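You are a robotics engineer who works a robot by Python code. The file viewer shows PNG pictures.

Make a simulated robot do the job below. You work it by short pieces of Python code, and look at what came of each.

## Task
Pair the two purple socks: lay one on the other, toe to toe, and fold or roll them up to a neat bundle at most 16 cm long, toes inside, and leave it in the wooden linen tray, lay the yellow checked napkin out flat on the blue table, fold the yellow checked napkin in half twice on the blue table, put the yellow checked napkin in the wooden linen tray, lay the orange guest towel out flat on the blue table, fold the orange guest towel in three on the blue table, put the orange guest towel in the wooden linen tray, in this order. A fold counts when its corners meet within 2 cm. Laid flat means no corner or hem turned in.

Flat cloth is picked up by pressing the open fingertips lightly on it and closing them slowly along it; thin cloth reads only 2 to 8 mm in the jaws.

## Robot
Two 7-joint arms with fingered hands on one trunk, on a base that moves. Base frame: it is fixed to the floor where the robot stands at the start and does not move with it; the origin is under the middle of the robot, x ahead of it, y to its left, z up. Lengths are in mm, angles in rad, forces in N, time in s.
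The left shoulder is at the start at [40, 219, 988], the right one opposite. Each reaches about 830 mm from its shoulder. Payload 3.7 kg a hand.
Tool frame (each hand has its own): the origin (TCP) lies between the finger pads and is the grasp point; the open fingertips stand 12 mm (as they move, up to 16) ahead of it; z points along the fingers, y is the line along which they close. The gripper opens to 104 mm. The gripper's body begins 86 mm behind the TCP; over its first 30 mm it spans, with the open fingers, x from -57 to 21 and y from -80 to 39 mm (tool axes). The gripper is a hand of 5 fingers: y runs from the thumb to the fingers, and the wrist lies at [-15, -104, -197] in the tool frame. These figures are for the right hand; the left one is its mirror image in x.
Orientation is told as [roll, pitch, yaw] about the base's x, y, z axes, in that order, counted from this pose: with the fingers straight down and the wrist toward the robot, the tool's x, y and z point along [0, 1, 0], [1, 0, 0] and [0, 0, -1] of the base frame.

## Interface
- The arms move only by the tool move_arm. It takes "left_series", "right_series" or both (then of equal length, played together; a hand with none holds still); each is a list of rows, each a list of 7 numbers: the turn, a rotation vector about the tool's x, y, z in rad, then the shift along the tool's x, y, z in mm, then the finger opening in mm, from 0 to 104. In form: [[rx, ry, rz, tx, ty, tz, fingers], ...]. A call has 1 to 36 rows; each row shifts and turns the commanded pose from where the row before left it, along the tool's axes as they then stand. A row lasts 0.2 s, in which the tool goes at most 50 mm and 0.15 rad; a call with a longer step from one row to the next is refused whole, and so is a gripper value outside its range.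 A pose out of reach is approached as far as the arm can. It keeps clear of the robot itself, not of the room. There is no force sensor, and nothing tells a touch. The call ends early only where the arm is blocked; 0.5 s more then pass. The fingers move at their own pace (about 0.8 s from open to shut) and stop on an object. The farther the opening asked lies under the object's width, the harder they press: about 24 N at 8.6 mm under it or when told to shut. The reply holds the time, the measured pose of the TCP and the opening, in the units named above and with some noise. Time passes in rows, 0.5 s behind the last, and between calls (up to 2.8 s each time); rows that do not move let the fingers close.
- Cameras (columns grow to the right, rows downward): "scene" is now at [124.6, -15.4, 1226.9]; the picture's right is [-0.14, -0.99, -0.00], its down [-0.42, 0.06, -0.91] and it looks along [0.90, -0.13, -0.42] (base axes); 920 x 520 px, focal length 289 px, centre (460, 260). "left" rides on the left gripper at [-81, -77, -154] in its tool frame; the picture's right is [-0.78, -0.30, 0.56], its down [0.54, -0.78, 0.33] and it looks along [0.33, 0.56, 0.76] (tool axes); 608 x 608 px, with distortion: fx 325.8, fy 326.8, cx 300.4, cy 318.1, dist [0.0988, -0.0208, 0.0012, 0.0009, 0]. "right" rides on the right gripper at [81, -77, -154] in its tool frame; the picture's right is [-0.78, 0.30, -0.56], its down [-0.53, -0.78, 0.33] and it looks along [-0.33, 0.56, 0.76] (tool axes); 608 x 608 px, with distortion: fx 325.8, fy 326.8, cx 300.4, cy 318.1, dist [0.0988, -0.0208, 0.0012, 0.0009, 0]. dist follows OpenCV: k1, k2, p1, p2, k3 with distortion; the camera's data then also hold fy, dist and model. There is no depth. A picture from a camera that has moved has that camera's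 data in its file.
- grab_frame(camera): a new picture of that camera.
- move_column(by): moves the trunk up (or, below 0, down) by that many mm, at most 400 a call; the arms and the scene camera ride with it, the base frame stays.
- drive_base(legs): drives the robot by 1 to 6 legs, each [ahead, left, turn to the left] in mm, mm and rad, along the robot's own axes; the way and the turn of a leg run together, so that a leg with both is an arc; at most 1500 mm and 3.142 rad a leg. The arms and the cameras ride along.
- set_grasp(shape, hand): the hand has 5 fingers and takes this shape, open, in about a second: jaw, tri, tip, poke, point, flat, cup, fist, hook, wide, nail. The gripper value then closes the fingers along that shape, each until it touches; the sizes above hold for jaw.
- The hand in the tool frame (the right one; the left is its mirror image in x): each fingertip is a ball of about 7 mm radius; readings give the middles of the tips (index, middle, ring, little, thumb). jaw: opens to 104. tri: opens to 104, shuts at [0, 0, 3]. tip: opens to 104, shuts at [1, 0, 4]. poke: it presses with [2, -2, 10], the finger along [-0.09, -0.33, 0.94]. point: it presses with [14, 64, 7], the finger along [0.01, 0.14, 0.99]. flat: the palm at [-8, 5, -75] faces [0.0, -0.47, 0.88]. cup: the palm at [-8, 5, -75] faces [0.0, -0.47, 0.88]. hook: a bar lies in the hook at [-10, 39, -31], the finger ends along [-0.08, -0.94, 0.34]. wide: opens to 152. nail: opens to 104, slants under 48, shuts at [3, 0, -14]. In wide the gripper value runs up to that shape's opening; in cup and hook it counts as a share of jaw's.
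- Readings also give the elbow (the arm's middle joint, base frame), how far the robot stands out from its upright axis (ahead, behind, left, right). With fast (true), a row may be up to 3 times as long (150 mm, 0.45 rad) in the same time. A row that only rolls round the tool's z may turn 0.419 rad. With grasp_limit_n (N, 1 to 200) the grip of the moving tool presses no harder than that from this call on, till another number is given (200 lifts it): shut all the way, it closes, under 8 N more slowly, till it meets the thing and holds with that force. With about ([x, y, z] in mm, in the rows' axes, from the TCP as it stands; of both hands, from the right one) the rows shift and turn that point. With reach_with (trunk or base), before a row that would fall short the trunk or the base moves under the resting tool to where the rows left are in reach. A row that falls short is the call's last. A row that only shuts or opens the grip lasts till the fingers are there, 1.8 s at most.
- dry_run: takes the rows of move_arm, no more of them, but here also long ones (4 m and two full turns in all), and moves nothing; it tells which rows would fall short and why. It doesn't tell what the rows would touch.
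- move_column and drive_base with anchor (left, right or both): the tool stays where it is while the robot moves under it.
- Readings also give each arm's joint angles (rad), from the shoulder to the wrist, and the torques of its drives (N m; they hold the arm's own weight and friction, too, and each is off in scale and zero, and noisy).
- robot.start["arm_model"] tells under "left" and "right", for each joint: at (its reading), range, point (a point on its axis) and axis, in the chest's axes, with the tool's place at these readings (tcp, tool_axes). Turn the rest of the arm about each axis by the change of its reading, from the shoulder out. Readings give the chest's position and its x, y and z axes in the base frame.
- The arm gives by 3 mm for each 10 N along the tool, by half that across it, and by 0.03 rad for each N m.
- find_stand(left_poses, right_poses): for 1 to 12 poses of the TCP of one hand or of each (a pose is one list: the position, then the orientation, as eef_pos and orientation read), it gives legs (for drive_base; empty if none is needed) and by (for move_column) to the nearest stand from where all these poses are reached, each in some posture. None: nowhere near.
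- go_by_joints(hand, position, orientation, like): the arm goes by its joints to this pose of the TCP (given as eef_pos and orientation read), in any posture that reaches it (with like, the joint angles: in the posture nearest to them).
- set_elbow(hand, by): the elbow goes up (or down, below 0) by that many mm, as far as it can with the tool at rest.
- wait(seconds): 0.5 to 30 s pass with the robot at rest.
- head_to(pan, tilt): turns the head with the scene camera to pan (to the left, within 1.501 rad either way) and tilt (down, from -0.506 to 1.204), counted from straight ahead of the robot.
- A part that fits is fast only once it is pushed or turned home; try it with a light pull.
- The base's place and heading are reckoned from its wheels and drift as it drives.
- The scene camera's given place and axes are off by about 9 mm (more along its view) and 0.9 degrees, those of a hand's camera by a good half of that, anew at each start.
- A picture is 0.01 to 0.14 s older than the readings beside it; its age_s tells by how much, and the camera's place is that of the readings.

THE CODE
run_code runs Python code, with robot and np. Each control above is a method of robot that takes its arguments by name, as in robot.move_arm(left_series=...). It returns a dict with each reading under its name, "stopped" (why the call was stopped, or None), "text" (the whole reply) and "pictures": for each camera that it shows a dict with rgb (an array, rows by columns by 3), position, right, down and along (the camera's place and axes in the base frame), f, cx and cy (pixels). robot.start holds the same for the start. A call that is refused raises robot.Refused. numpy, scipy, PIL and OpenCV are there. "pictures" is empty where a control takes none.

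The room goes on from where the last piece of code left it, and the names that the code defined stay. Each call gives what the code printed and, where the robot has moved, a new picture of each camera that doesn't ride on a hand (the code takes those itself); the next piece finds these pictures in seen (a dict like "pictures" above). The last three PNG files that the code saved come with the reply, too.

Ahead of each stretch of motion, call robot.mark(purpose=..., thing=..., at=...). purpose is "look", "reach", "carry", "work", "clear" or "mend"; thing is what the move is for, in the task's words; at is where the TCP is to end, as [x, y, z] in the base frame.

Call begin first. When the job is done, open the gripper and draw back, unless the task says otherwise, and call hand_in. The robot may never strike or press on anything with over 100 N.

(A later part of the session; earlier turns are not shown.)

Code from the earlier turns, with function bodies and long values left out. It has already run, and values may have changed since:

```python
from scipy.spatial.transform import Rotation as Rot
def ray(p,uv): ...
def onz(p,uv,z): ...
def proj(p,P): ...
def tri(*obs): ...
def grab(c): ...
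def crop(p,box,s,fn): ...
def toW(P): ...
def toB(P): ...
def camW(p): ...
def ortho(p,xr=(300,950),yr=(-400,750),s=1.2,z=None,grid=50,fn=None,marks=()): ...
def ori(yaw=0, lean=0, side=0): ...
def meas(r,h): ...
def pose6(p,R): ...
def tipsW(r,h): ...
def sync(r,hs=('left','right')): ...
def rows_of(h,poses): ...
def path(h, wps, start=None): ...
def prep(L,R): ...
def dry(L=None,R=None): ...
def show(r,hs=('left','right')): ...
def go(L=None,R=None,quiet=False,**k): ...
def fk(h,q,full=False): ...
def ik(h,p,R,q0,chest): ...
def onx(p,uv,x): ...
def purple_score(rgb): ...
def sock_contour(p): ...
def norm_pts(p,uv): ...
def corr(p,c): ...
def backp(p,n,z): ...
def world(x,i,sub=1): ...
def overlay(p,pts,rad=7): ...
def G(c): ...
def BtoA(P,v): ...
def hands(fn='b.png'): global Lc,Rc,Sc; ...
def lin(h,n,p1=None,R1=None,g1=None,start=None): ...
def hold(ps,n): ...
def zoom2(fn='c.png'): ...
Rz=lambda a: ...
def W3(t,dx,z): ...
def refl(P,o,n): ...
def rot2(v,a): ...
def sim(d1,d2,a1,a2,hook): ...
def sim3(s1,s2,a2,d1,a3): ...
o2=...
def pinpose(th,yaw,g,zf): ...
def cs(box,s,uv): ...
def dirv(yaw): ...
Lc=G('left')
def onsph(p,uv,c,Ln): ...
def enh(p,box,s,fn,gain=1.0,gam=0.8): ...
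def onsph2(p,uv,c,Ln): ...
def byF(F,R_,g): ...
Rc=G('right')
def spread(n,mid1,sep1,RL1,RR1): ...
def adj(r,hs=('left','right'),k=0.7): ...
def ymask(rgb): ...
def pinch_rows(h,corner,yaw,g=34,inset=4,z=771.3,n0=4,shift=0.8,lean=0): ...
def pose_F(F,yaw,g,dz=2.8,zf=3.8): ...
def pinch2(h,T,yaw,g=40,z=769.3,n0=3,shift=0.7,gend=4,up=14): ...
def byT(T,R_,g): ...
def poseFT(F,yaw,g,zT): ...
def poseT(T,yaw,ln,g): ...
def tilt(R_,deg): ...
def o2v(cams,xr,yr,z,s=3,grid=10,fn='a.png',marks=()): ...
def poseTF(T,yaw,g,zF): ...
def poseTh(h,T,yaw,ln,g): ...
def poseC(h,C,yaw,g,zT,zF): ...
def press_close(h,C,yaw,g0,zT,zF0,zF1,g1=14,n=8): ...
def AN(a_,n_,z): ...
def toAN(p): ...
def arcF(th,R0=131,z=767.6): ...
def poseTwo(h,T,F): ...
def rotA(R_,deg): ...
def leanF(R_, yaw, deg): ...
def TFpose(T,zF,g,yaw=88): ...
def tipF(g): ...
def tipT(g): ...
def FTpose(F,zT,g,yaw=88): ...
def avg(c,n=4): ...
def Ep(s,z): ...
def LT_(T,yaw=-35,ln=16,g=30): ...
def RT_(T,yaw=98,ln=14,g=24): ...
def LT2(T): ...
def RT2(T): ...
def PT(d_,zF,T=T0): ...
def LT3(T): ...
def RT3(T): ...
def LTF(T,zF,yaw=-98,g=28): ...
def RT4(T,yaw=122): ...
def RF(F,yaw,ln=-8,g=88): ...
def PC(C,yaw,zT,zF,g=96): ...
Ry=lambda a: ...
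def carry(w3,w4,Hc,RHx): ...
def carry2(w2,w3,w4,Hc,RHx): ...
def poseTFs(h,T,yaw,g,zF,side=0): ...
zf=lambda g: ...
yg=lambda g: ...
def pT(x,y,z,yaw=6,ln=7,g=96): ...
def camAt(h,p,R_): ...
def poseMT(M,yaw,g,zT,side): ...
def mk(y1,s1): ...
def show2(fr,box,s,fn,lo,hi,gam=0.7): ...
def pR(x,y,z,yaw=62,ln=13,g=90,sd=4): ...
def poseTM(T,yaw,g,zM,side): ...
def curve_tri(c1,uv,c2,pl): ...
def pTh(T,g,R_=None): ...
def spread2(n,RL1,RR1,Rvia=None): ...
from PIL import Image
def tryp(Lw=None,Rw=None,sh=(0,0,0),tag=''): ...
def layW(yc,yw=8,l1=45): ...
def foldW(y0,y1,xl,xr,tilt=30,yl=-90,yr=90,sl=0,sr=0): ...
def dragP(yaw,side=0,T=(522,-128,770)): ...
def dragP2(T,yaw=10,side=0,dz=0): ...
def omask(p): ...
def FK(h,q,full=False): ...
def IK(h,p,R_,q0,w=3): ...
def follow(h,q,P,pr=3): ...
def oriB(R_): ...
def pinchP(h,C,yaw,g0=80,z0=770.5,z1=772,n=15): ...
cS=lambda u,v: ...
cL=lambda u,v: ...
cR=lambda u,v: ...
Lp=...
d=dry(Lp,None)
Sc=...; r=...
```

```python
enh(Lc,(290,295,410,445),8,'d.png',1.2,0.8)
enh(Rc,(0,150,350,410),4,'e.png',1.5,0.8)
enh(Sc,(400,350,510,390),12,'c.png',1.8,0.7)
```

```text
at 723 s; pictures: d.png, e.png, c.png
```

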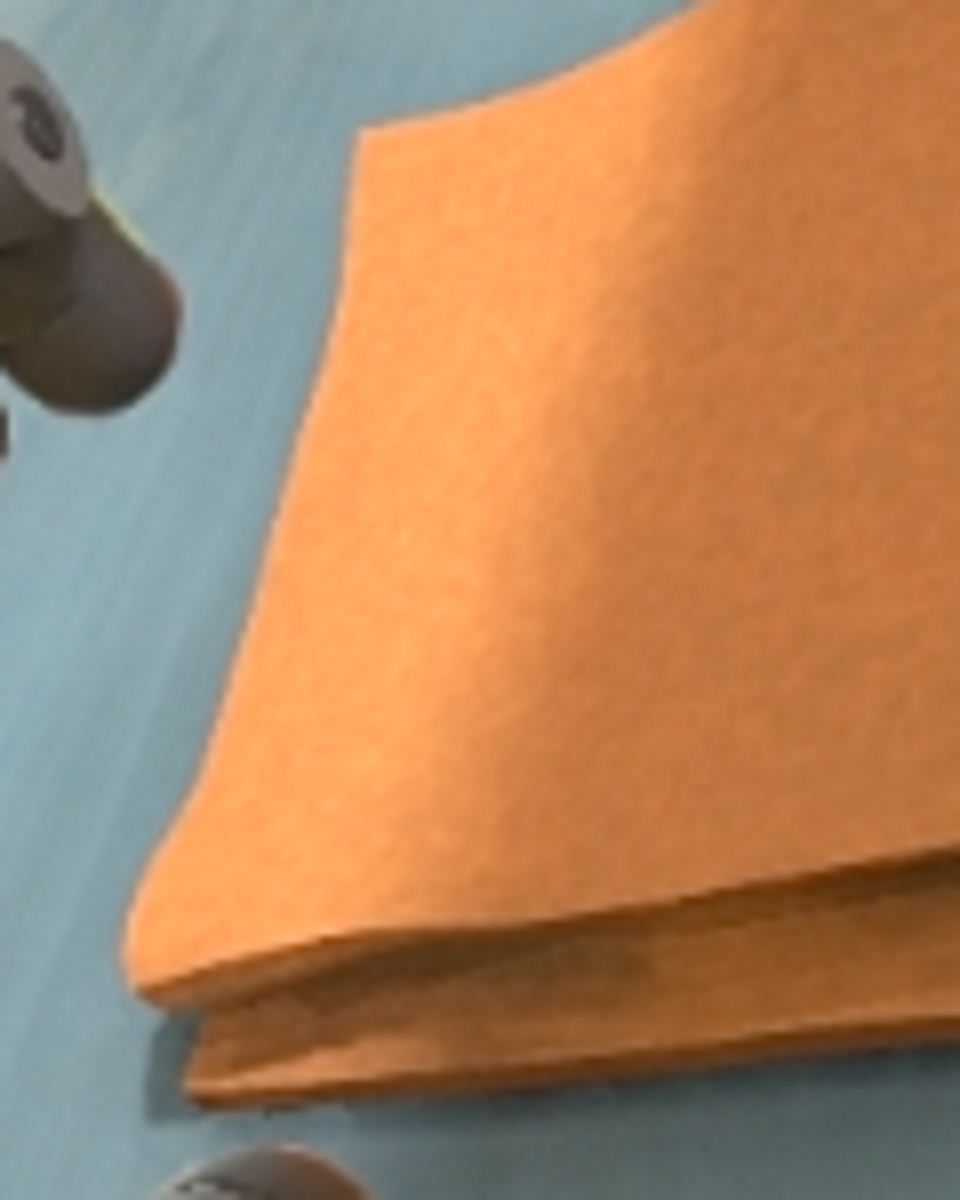

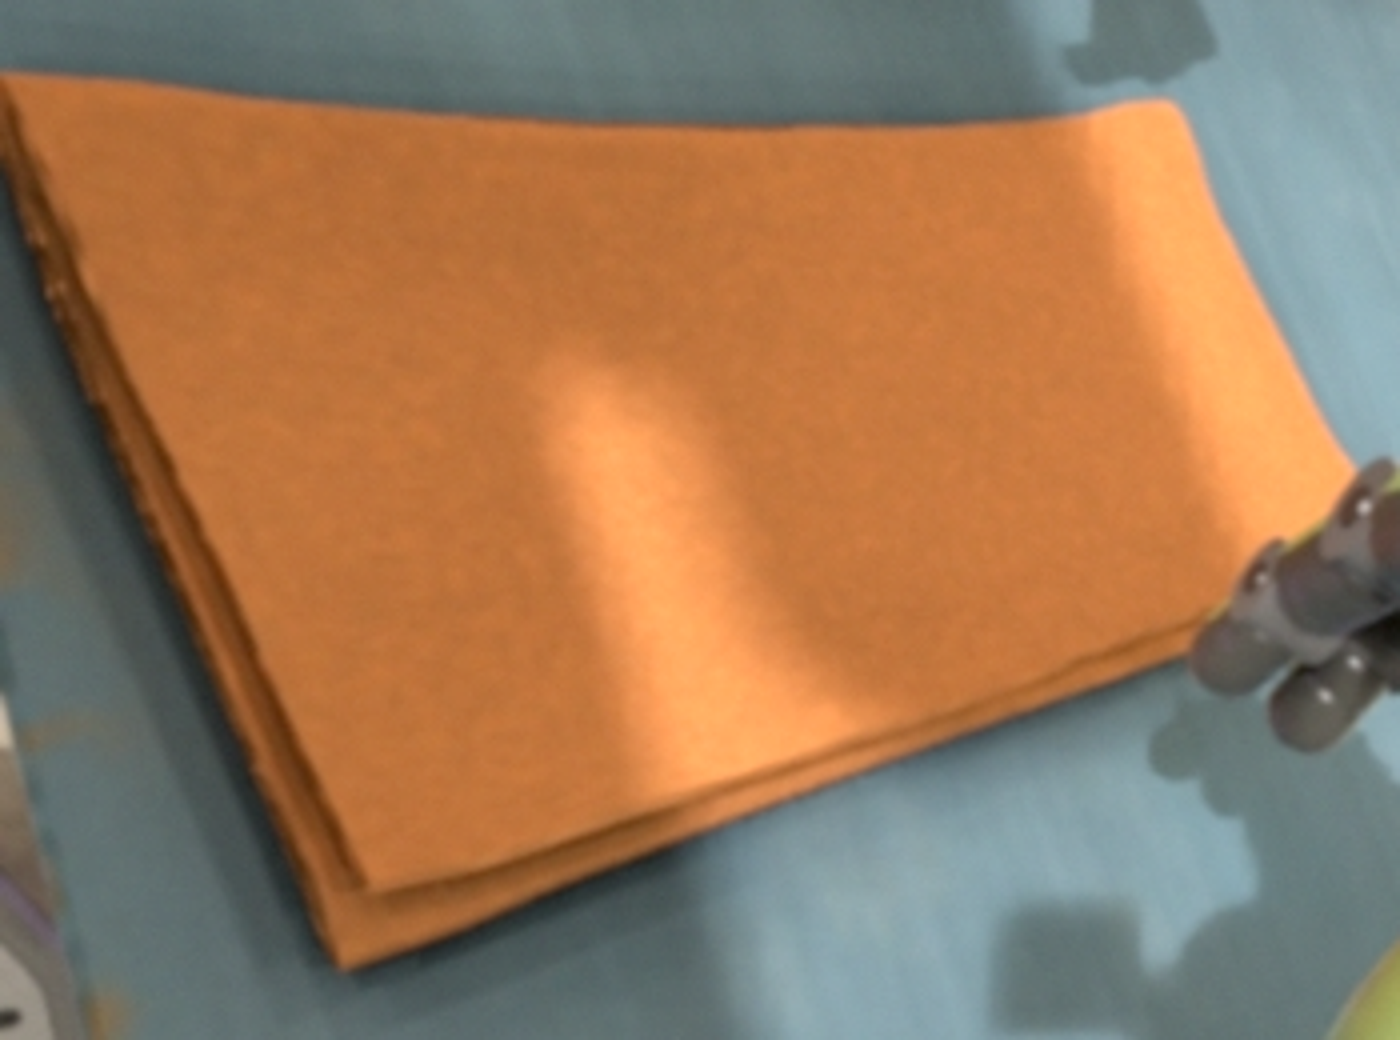

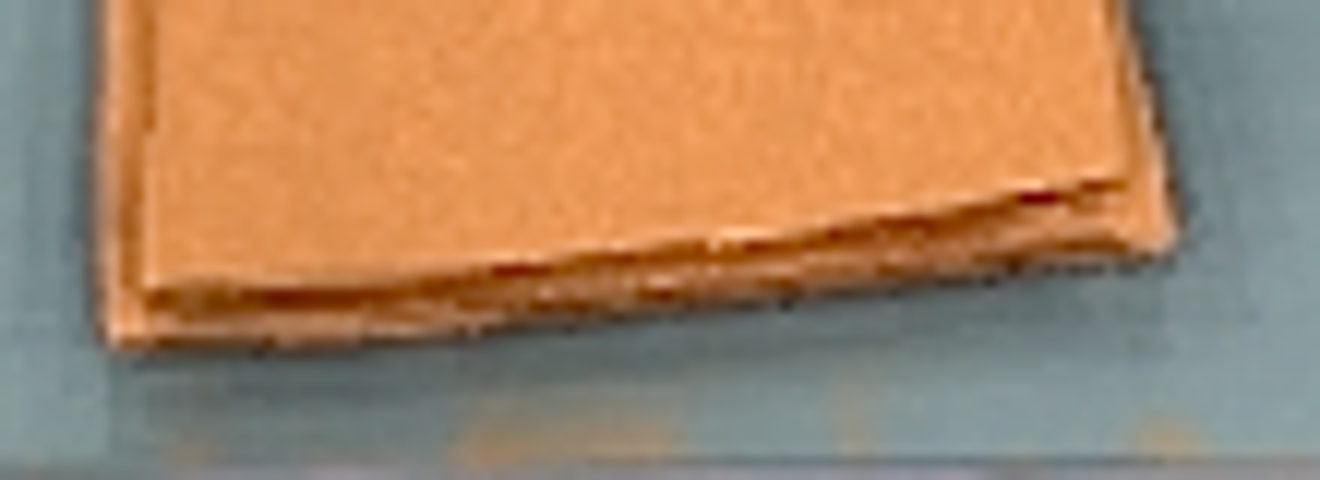

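```python
cL=lambda u,v:cs((290,295,410,445),8,(u,v));cN=lambda u,v:cs((400,350,510,390),12,(u,v))
print('ridge far',tri((Sc,cS(103,200)),(Lc,cL(130,980)),(Rc,cR(1180,108))))
print('bottom FL',onz(Lc,cL(184,1085),766.5))
print('top FR',tri((Sc,cS(835,120)),(Lc,cL(358,130))), 'fold FR',onz(Sc,cS(888,172),772),onz(Sc,cS(888,172),776))
print('top NR',tri((Sc,cN(1128,176)),(Rc,cR(372,886))),'fold NR',tri((Sc,cN(1176,244)),(Rc,cR(342,966))))
print('ridge near',tri((Sc,cN(146,288)),(Rc,cR(4,74))),'bottom NL',onz(Sc,cN(110,340),766.5))
```

```text
ridge far (array([665.6, 328.1, 781.6]), [1.6, 1.8, 1.8])
bottom FL [665.4 332.2 766.5]
top FR (array([685.6, 185. , 783.6]), [0.7, 0.7]) fold FR [682.8 174.2 772. ] [679.4 174.4 776. ]
top NR (array([413. , 144.3, 784.6]), [0.0, 0.0]) fold NR (array([408.7, 135.8, 767.7]), [0.3, 0.3])
ridge near (array([395.3, 290.9, 783.3]), [0.2, 0.2]) bottom NL [392.9 298.3 766.5]
at 723 s; pictures: none, as the robot has not moved
```

```python
print(r['stands out'],r['robot x, y, heading'])
for uv in((277,405),(245,490)): print('cover bottom',[onz(Sc,uv,z).round() for z in(0,100,200)])
for uv in((200,397),(152,490)): print('bed top edge',[onz(Sc,uv,z).round() for z in(350,450,550)])
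for uv in((388,470),(535,475),(460,432)): print('base',onz(Sc,uv,200).round())
def pitch(R_,deg): return Rot.from_euler('y',deg,degrees=True).as_matrix()@R_
for yw,ln in((25,64),(35,64),(45,64),(25,50),(35,50)):
  for dz in (0,60):
    a=[(2,(450,330,850),ori(-45,40),60),(2,(340,300,800),ori(-yw,ln-8),60),(1,(315,283,762),ori(-yw,ln),60),(1,(356,265,766),ori(-yw,ln),20)]
    b=[(2,(450,130,850),ori(35,25),60),(2,(340,135,800),ori(yw,ln-8),60),(1,(315,151,762),ori(yw,ln),60),(1,(356,169,766),ori(yw,ln),20)]
    tryp(a,b,(0,0,dz),f'yaw{yw} lean{ln} dz{dz}:')
```

```text
[484.0, 373.0, 586.0, 548.0] [392.2, -348.7, -0.334]
cover bottom [array([503., 960.,   0.]), array([483., 903., 100.]), array([462., 846., 200.])]
cover bottom [array([228., 963.,   0.]), array([229., 905., 100.]), array([229., 848., 200.])]
bed top edge [array([ 452., 1005.,  350.]), array([429., 922., 450.]), array([407., 839., 550.])]
bed top edge [array([ 228., 1002.,  350.]), array([229., 919., 450.]), array([229., 837., 550.])]
base [281. 426. 200.]
base [273. -30. 200.]
base [386. 203. 200.]
yaw25 lean64 dz0: right hand would fall short: row 1, 2, 3, 4, 5, 6 (row 1: joint 4 at its end (1 is at the shoulder); short by 13.0 mm and 0.105 rad; another posture of the arm reaches the last pose; with reach_with the robot looks for a place fro
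yaw25 lean64 dz60: right hand would fall short: row 2, 3, 4 (row 2: joint 4 at its end (1 is at the shoulder); short by 57.0 mm and 0.209 rad; another posture of the arm reaches the last pose; with reach_with the robot looks for a place from which t
yaw35 lean64 dz0: right hand would fall short: row 1, 2, 3, 4, 5, 6 (row 1: joint 4 at its end (1 is at the shoulder); short by 13.0 mm and 0.105 rad; another posture of the arm reaches the last pose; with reach_with the robot looks for a place fro
yaw35 lean64 dz60: right hand would fall short: row 2, 3, 4 (row 2: joint 4 at its end (1 is at the shoulder); short by 57.0 mm and 0.209 rad; another posture of the arm reaches the last pose; with reach_with the robot looks for a place from which t
yaw45 lean64 dz0: right hand would fall short: row 1, 2, 3, 4, 5, 6 (row 1: joint 4 at its end (1 is at the shoulder); short by 13.0 mm and 0.105 rad; another posture of the arm reaches the last pose; with reach_with the robot looks for a place fro
yaw45 lean64 dz60: right hand would fall short: row 2, 3 (row 2: joint 4 at its end (1 is at the shoulder); short by 57.0 mm and 0.209 rad; another posture of the arm reaches the last pose; with reach_with the robot looks for a place from which the 
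yaw25 lean50 dz0: left hand would fall short: row 3, 4 (row 3: joint 4 at its end (1 is at the shoulder); short by 45.0 mm and 0.122 rad; another posture of the arm reaches the last pose; with reach_with the robot looks for a place from which the r | right hand would fall short: row 1, 2, 3, 4, 5, 6 (row 1: joint 4 at its end (1 is at the shoulder); short by 13.0 mm and 0.105 rad; another posture of the arm reaches the last pose; with reach_with the robot looks for a place fro
yaw25 lean50 dz60: right hand would fall short: row 2, 3, 4, 5 (row 2: joint 4 at its end (1 is at the shoulder); short by 57.0 mm and 0.209 rad; another posture of the arm reaches the last pose; with reach_with the robot looks for a place from whic
yaw35 lean50 dz0: left hand would fall short: row 3, 4 (row 3: joint 4 at its end (1 is at the shoulder); short by 33.0 mm and 0.052 rad; another posture of the arm reaches the last pose; with reach_with the robot looks for a place from which the r | right hand would fall short: row 1, 2, 3, 4, 5, 6 (row 1: joint 4 at its end (1 is at the shoulder); short by 13.0 mm and 0.105 rad; another posture of the arm reaches the last pose; with reach_with the robot looks for a place fro
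yaw35 lean50 dz60: right hand would fall short: row 2, 3, 4 (row 2: joint 4 at its end (1 is at the shoulder); short by 57.0 mm and 0.209 rad; another posture of the arm reaches the last pose; with reach_with the robot looks for a place from which t
at 723 s; pictures: scene
```

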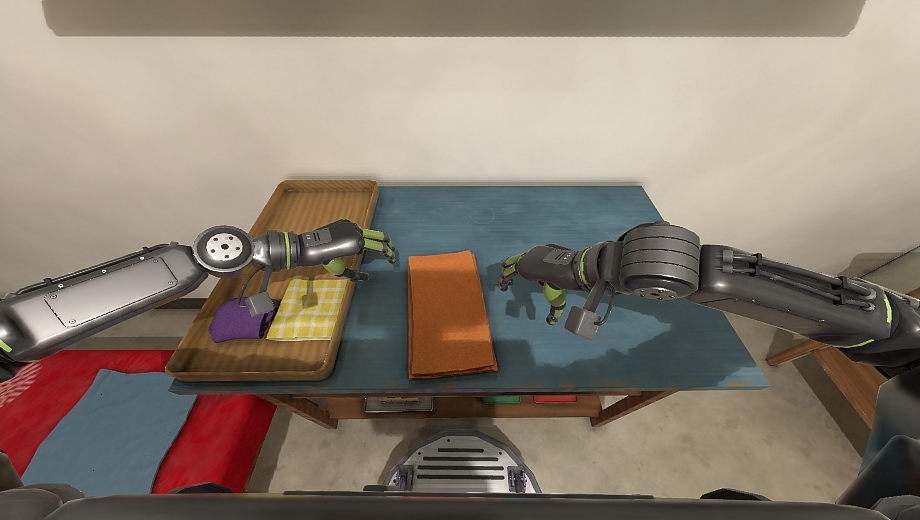

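```python
robot.mark(purpose='reach',thing='orange guest towel (slide its end over the edge to grip it)',at=list(toB((443,207,782))))
r=robot.move_column(by=90,anchor='both');print(r['stopped'],r['chest position']);show(r,['left','right'])
Rp=path('right',[(6,)+poseC('right',(507,222),28,80,815,815),(4,)+poseC('right',(509,231),28,80,778.8,778.8)]);Rp=hold(Rp,1)
Rp2=path('right',[(8,)+poseC('right',(443,207),22,80,778.8,778.8)],start=Rp[-1]);Rp2=hold(Rp2,1)
d=dry(None,Rp+Rp2)
if 'short' not in d['text']:
    r=go(None,Rp);hands()
    o2([Sc],(300,720),(80,380),772,s=2)
```

```text
None [396.3, -349.4, 1203.2]
left at [567.  366.  869.3] err [-3.   1.  -0.7] rot err(mrad) [-3.7  0.  -3.8] w 48.9 cmd 50.0 tipz [880.3 881.  913.9 920.5 851.3]
    q [0.695, 1.15, -1.192, 1.847, 2.321, -0.377, -1.346] tau [9.36, 7.36, 6.66, 3.34, 0.24, 0.14, 0.17]
right at [490.1  87.7 880.3] err [ 0.1 -2.3  0.3] rot err(mrad) [-0.6  0.6  5.6] w 79.7 cmd 80.0 tipz [878.2 878.6 936.4 942.3 875.3]
    q [0.88, 1.005, -1.33, 2.325, 0.7, -0.97, 0.611] tau [8.03, 3.64, 6.39, 3.13, -0.32, 0.71, -0.06]
right_series 20 max step 31.3 max turn 0.050
every row is in reach
right fingertips at the last pose, as now bent (base frame): [[735.0, -433.0, 778.0], [736.0, -450.0, 778.0], [683.0, -470.0, 838.0], [683.0, -481.0, 844.0], [642.0, -447.0, 778.0]]
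t 727.2
right at [508.7 231.  782.6] err [-0.5  0.5  0.8] rot err(mrad) [-2.9  3.3 -0.7] w 79.9 cmd 80.0 tipz [778.4 778.4 839.  844.9 778.8]
    q [0.686, 0.393, -1.41, 1.916, 0.194, -1.257, 1.011] tau [7.37, -0.83, 5.61, 4.11, -0.51, 0.15, 0.08]
at 727 s; pictures: scene, b.png, a.png
```

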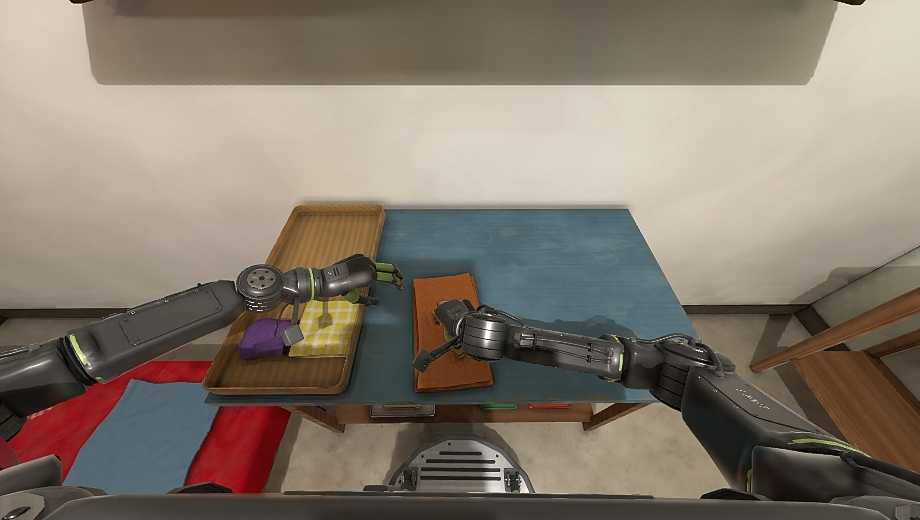

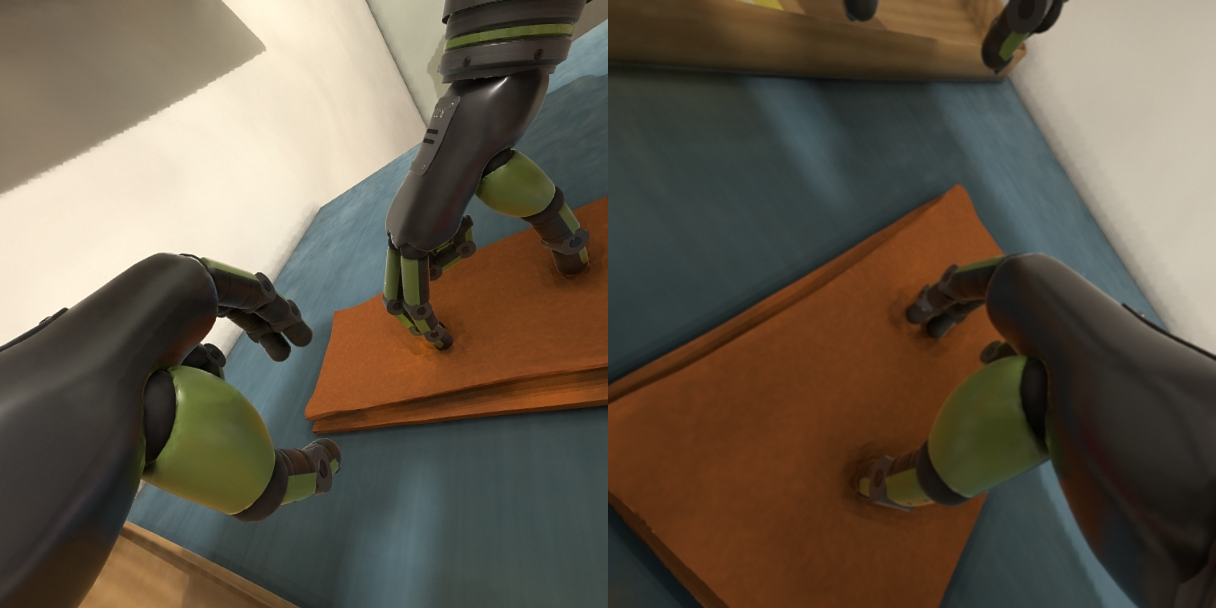

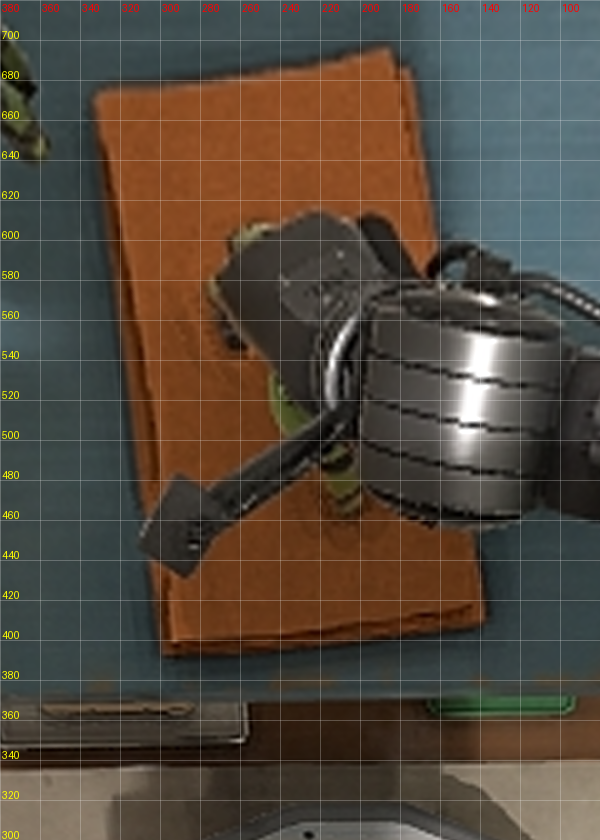

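```python
robot.mark(purpose='reach',thing='orange guest towel (slide its end over the edge to grip it)',at=list(toB((443,207,780))))
Rp=path('right',[(2,)+poseC('right',(509,231),28,80,776.3,776.3)])
Rp+=path('right',[(4,)+poseC('right',(485,222),26,80,776.3,776.3)],start=Rp[-1])
r=go(None,Rp);hands()
o2([Sc],(300,720),(80,380),772,s=2)
```

```text
t 728.9
right at [486.3 221.  781.7] err [ 1.1 -0.5  2.4] rot err(mrad) [ 1.6 -5.6  3.2] w 77.7 cmd 80.0 tipz [778.  778.  838.  843.9 777.8]
    q [0.642, 0.422, -1.435, 1.997, 0.117, -1.307, 1.077] tau [6.44, 0.38, 3.83, 3.27, -0.02, -0.12, -0.09]
at 729 s; pictures: scene, b.png, a.png
```

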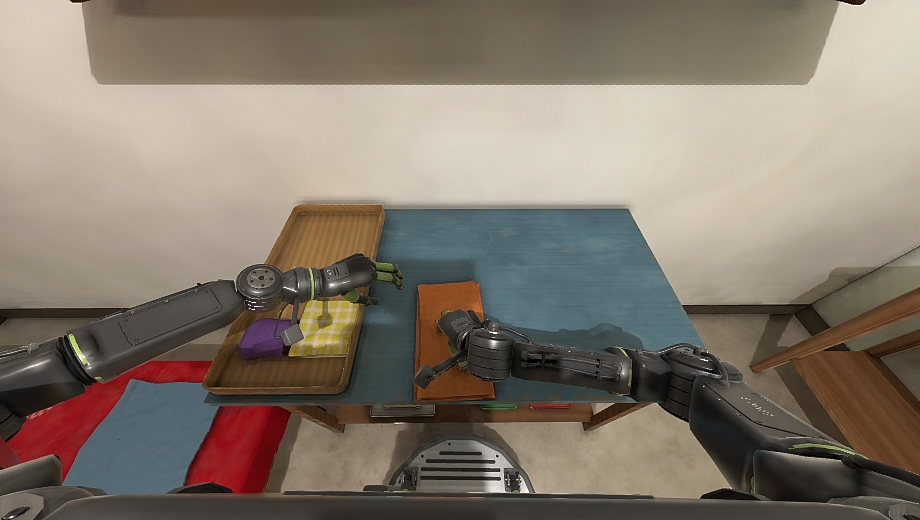

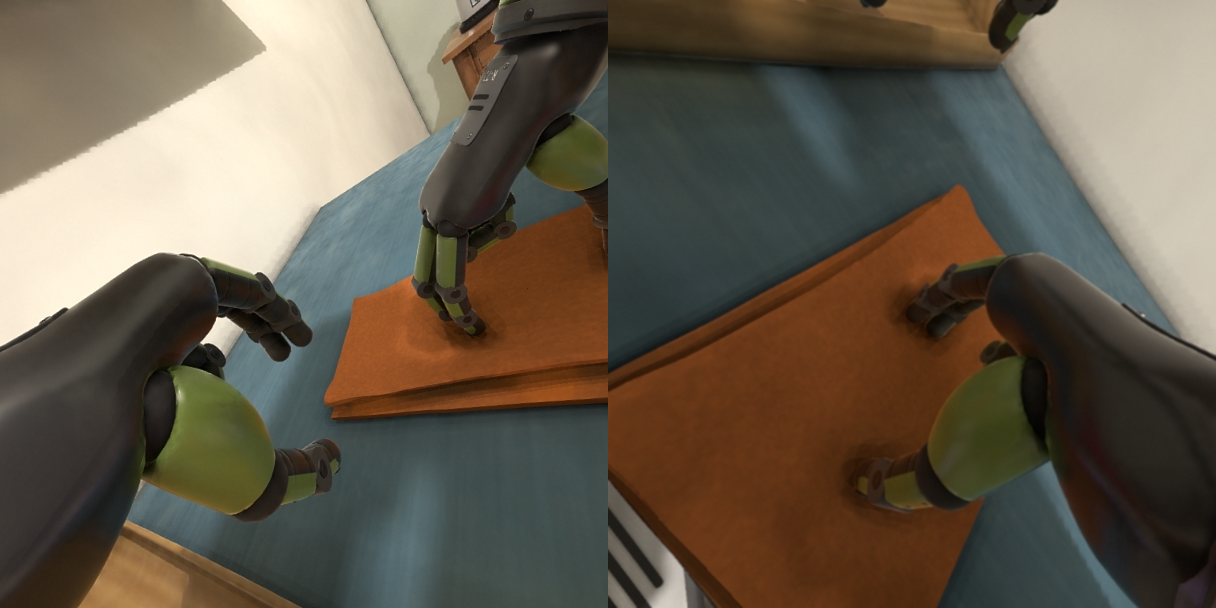

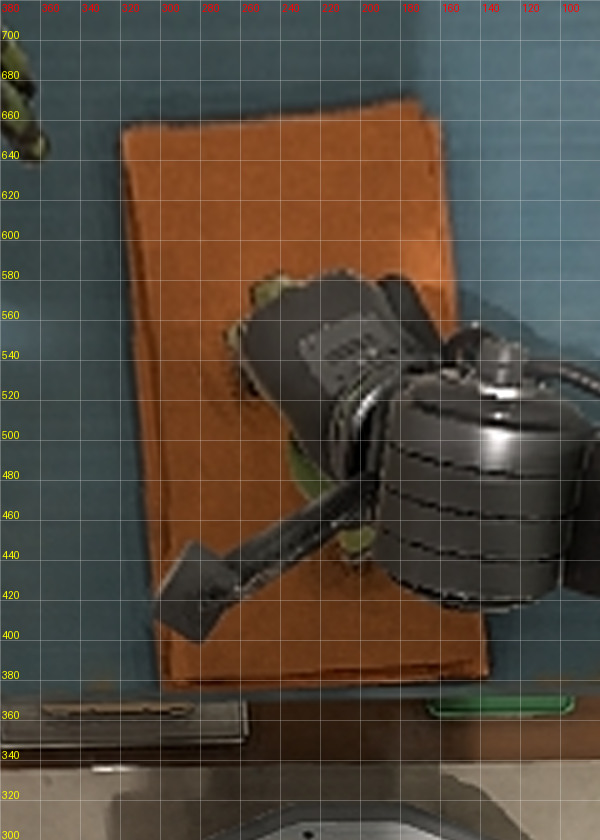

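```python
Rp=path('right',[(6,)+poseC('right',(441,207),22.5,80,776.5,776.5)]);Rp=hold(Rp,1)
r=go(None,Rp)
robot.mark(purpose='reach',thing='orange guest towel (grip its near end)',at=list(toB((356,159,766))))
Rp=path('right',[(2,(440,205,805),ori(23,2),80),(5,(385,170,822),ori(30,30),70),(5,(318,143,800),ori(27,56),62),(3,(312,140,768),ori(25,64),60)])
Lp=path('left',[(2,(555,362,868),ori(-59,29),50),(5,(440,325,845),ori(-42,42),56),(5,(330,285,805),ori(-28,58),60),(3,(312,278,768),ori(-25,64),60)])
d=dry(Lp,Rp)
if 'short' not in d['text']:
    r=go(Lp,Rp);hands()
    o2([Sc],(280,680),(80,380),772,s=2)
```

```text
t 730.8
right at [442.9 206.6 781.8] err [1.8 0.1 2.3] rot err(mrad) [-0.5  1.1  3.3] w 69.4 cmd 80.0 tipz [777.7 777.8 842.4 848.6 777.2]
    q [0.56, 0.463, -1.473, 2.124, 0.003, -1.421, 1.168] tau [5.25, -0.27, 3.45, 3.46, -0.26, 0.06, 0.0]
left_series 15 max step 29.0 max turn 0.075
right_series 15 max step 18.1 max turn 0.101
every row is in reach
left fingertips at the last pose, as now bent (base frame): [[594.0, -350.0, 795.0], [606.0, -338.0, 795.0], [567.0, -277.0, 785.0], [570.0, -264.0, 788.0], [579.0, -324.0, 737.0]]
right fingertips at the last pose, as now bent (base frame): [[565.0, -454.0, 803.0], [566.0, -471.0, 803.0], [488.0, -495.0, 789.0], [483.0, -507.0, 791.0], [529.0, -466.0, 732.0]]
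t 735.3
left at [309.9 278.9 768.5] err [-2.1  0.9  0.5] rot err(mrad) [-3.6 -0.5 -3. ] w 59.0 cmd 60.0 tipz [799.7 800.4 785.5 788.7 732.5]
    q [-0.897, -0.033, -0.063, 1.62, 2.648, -1.086, -2.878] tau [-5.29, 0.3, -1.07, 4.45, 0.14, -0.98, 0.11]
right at [312.4 141.1 768.6] err [0.4 1.1 0.6] rot err(mrad) [-2.5  2.2 -2. ] w 59.8 cmd 60.0 tipz [800.9 799.9 786.3 789.5 733.2]
    q [0.058, 0.634, -1.833, 1.618, -1.929, -1.545, 2.166] tau [-0.63, 1.65, 0.59, 4.07, -0.99, -0.7, 0.0]
at 735 s; pictures: scene, b.png, a.png
```

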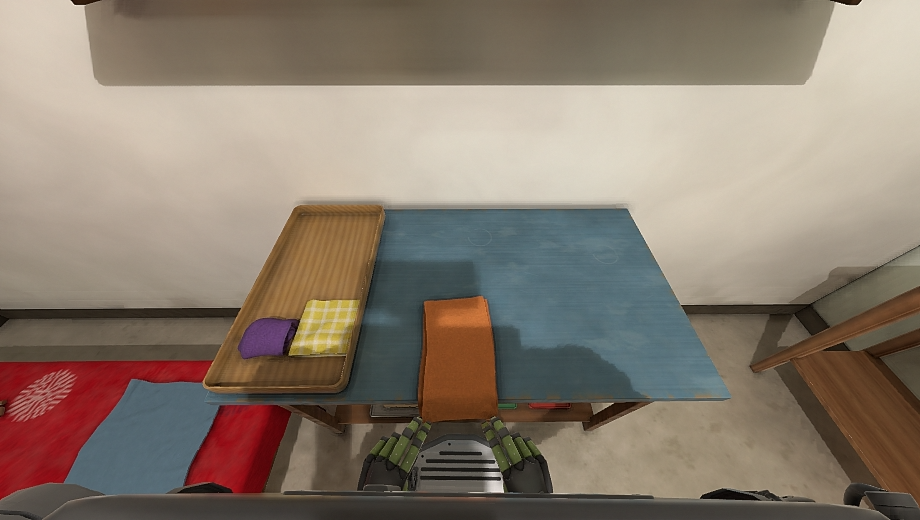

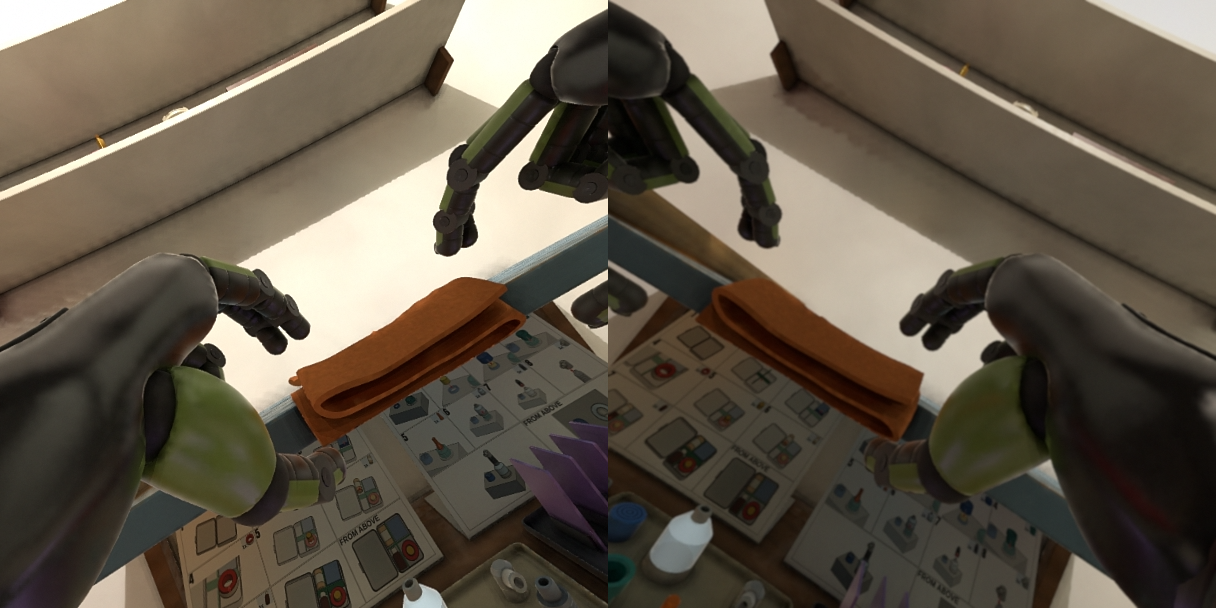

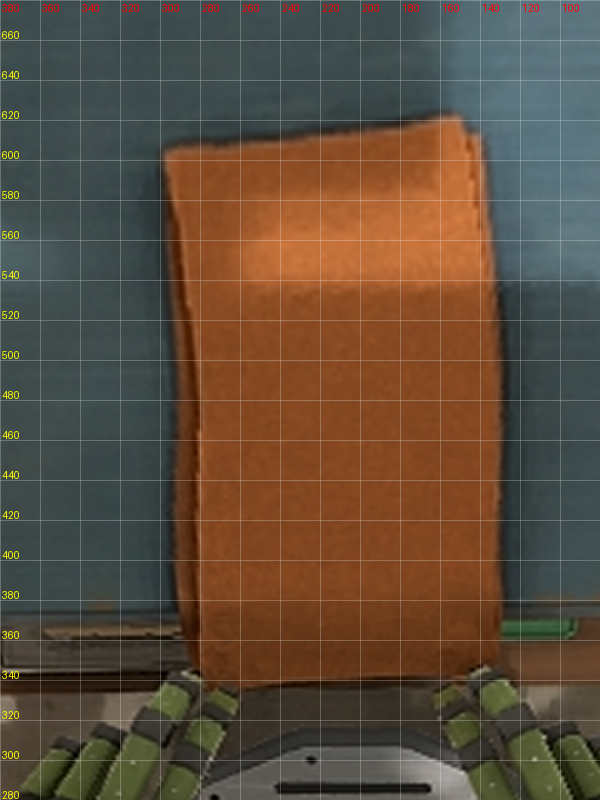

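```python
enh(Lc,(270,260,550,470),4,'c.png',1.7,0.75);enh(Rc,(60,260,340,470),4,'d.png',1.7,0.75)
Image.fromarray(np.vstack([np.array(Image.open('c.png')),np.array(Image.open('d.png'))])).save('c.png')
import os;os.remove('d.png')
print('NL bottom',tri((Lc,(325,446)),(Rc,(90,321))));print('fold NR',tri((Lc,(526,319)),(Rc,(289,440))))
print(toW(r['left_elbow']),toW(r['right_elbow']))
```

```text
NL bottom (array([351.1, 285.1, 731.8]), [0.0, 0.0])
fold NR (array([350.5, 128.8, 734.8]), [0.5, 0.5])
[-62.6 404.5 992. ] [ 186.8 -190.7  939.1]
at 735 s; pictures: c.png
```

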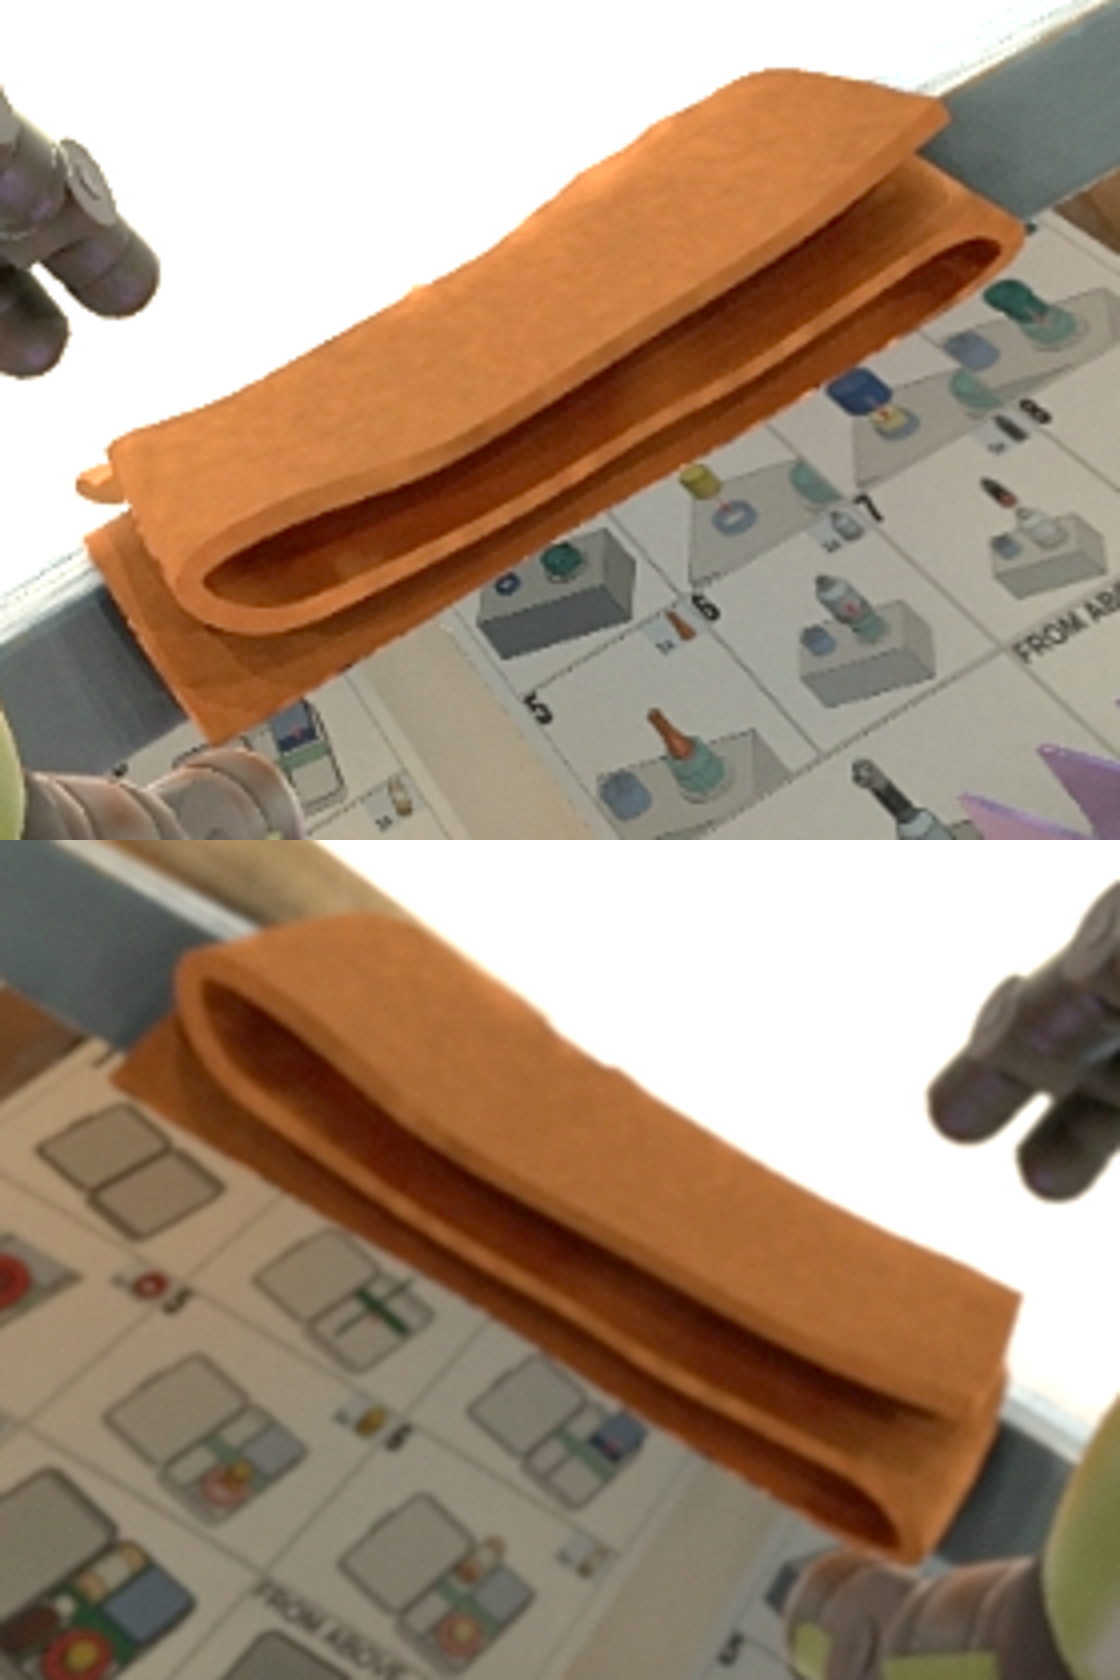

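```python
def scoop(h,y,sg):
    yw=25*sg
    return path(h,[(3,)+poseTh(h,(325,y-sg*12,717),yw,64,72),(3,)+poseTh(h,(357,y,717),yw,64,72),(3,)+poseTh(h,(353,y,736),yw,64,60),(3,)+poseTh(h,(351,y,749),yw,64,44),(3,)+poseTh(h,(354,y,752.5),yw,64,22)])
Ls=scoop('left',257,-1);Rs=scoop('right',162,1)
pL,RL,_=poseTh('left',(354,257,754),-25,64,10);pR,RR,_=poseTh('right',(354,162,754),25,64,10);print(pL,pR)
Ls+=[(pL,RL,10),(pL,RL,0),(pL,RL,0)];Rs+=[(pR,RR,10),(pR,RR,0),(pR,RR,0)]
LW=[(4,(70,0,75),12),(4,(160,0,160),28),(4,(250,0,240),44),(4,(330,0,305),52)]
Ll=path('left',[(n,pL+dd,pitch(RL,ph),0) for n,dd,ph in LW],start=Ls[-1]);Rl=path('right',[(n,pR+dd,pitch(RR,ph),0) for n,dd,ph in LW],start=Rs[-1])
d=dry(Ls+Ll,Rs+Rl)
```

```text
[356.  256.6 766.4] [356.  162.4 766.4]
left_series 34 max step 31.9 max turn 0.070
right_series 34 max step 31.9 max turn 0.070
left hand would fall short: row 28, 29, 30, 31, 32, 33, 34 (row 28: joint 5 at its end (1 is at the shoulder); short by 17.0 mm and 0.035 rad; another posture of the arm reaches the last pose; with reach_with the robot looks for a place from which the rows are in reach)
left fingertips at the last pose, as now bent (base frame): [[959.0, -500.0, 1080.0], [969.0, -486.0, 1074.0], [940.0, -428.0, 1112.0], [945.0, -416.0, 1114.0], [901.0, -456.0, 1060.0]]
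right fingertips at the last pose, as now bent (base frame): [[942.0, -561.0, 1079.0], [941.0, -578.0, 1073.0], [882.0, -605.0, 1112.0], [879.0, -617.0, 1114.0], [869.0, -559.0, 1059.0]]
at 735 s; pictures: scene
```

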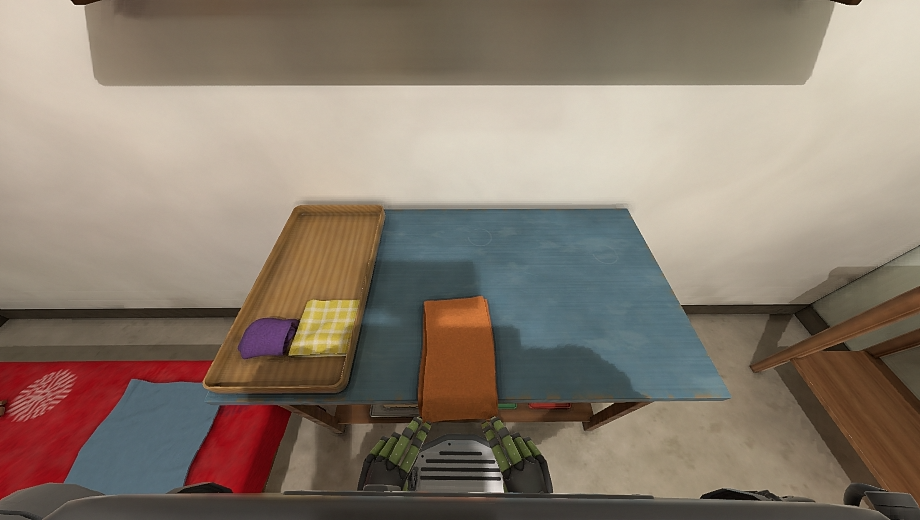

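```python
def variant(ywL,ywR,LW,ln=64):
    pL,RL,_=poseTh('left',(354,257,754),ywL,ln,10);pR,RR,_=poseTh('right',(354,162,754),ywR,ln,10)
    Ls=path('left',[(3,)+poseTh('left',(357,257,717),ywL,ln,72),(2,pL,RL,0)]);Rs=path('right',[(3,)+poseTh('right',(357,162,717),ywR,ln,72),(2,pR,RR,0)])
    Ll=path('left',[(n,pL+dd,pitch(RL,ph),0) for n,dd,ph in LW],start=Ls[-1]);Rl=path('right',[(n,pR+dd,pitch(RR,ph),0) for n,dd,ph in LW],start=Rs[-1])
    kw,_=prep(Ls+Ll,Rs+Rl);return ' | '.join(l[:130] for l in robot.dry_run(**kw)['text'].split('\n') if 'fingertips' not in l)
LWs={'base':[(4,(70,0,75),12),(4,(160,0,160),28),(4,(250,0,240),44),(4,(330,0,305),52)],
 'late':[(4,(70,0,75),2),(4,(170,0,160),8),(4,(270,0,240),25),(4,(360,0,305),50)],
 'early':[(4,(70,0,75),25),(4,(160,0,160),42),(4,(250,0,240),50),(4,(330,0,305),52)],
 'left':[(4,(70,15,75),12),(4,(160,50,160),28),(4,(250,90,240),44),(4,(330,120,305),52)]}
for k in LWs:
    for yl in(-25,-38): print(k,yl,variant(yl,25,LWs[k]))
```

```text
base -25 left hand would fall short: row 15, 16, 17, 18, 19, 20, 21 (row 15: joint 5 at its end (1 is at the shoulder); short by 17.0 mm an
base -38 every row is in reach
late -25 left hand would fall short: row 18, 19, 20, 21 (row 18: joint 3, 5 at its end (1 is at the shoulder); short by 16.0 mm and 0.052 r
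late -38 every row is in reach
early -25 left hand would fall short: row 13, 14, 15, 16, 17, 18, 19, 20, 21 (row 13: joint 5 at its end (1 is at the shoulder); short by 7.
early -38 every row is in reach
left -25 left hand would fall short: row 16, 17, 18, 19, 20, 21 (row 16: joint 3, 5 at its end (1 is at the shoulder); short by 6.0 mm and 
left -38 every row is in reach
at 735 s; pictures: scene
```

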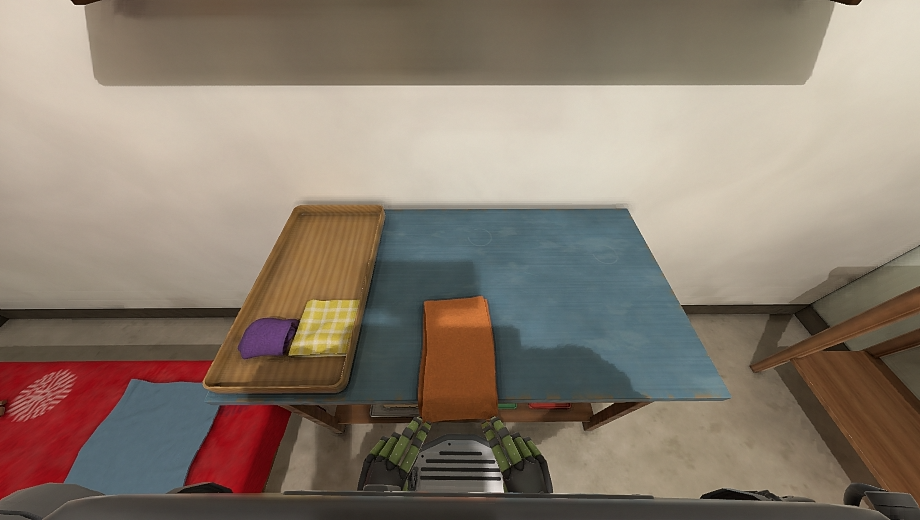

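```python
full=LWs['base']+[(3,(530,0,295),52),(2,(520,0,255),50),(3,(420,0,185),38),(3,(330,0,95),28),(2,(295,0,50),24)]
res=variant(-38,25,full);print(res)
def scoop(h,y,yw):
    sg=np.sign(yw)
    return path(h,[(3,)+poseTh(h,(325,y-sg*12,717),yw,64,72),(3,)+poseTh(h,(357,y,717),yw,64,72),(3,)+poseTh(h,(353,y,736),yw,64,60),(3,)+poseTh(h,(351,y,749),yw,64,44)])
Ls=scoop('left',258,-38);Rs=scoop('right',162,25)
d=dry(Ls,Rs)
if 'short' not in d['text'] and 'short' not in res:
    robot.mark(purpose='reach',thing='orange guest towel (grip its near end)',at=list(toB((356,162,766))))
    r=go(Ls,Rs);hands();print(tipsW(r,'left')[[0,1,4]].round(1),tipsW(r,'right')[[0,1,4]].round(1))
```

```text
every row is in reach
left_series 12 max step 14.1 max turn 0.076
right_series 12 max step 14.0 max turn 0.000
every row is in reach
left fingertips at the last pose, as now bent (base frame): [[627.0, -393.0, 808.0], [642.0, -383.0, 808.0], [616.0, -314.0, 794.0], [622.0, -302.0, 796.0], [616.0, -360.0, 741.0]]
right fingertips at the last pose, as now bent (base frame): [[617.0, -445.0, 808.0], [618.0, -463.0, 808.0], [548.0, -486.0, 795.0], [543.0, -498.0, 797.0], [584.0, -458.0, 741.0]]
t 738.2
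left at [357.1 253.9 776.3] err [-2.1  1.7 -0.1] rot err(mrad) [-3.3  0.   0.8] w 42.6 cmd 44.0 tipz [799.3 800.8 795.  796.3 752.1]
    q [-0.747, 0.075, -0.122, 1.679, 2.487, -0.96, -2.644] tau [-3.26, 0.06, -0.97, 5.17, 0.36, -1.04, 0.12]
right at [360.5 166.4 776.7] err [0.2 0.6 0.3] rot err(mrad) [-3.3  4.  -2. ] w 42.6 cmd 44.0 tipz [800.7 801.3 794.5 797.7 752.8]
    q [0.127, 0.597, -1.775, 1.658, -1.857, -1.436, 2.138] tau [1.1, 1.52, 1.41, 4.25, -1.02, -0.66, 0.1]
[[364.9 237.4 799.3]
 [374.8 251.7 800.8]
 [350.5 258.9 752.1]] [[371.8 180.9 800.7]
 [379.  164.4 801.3]
 [352.7 161.7 752.8]]
at 739 s; pictures: scene, b.png
```

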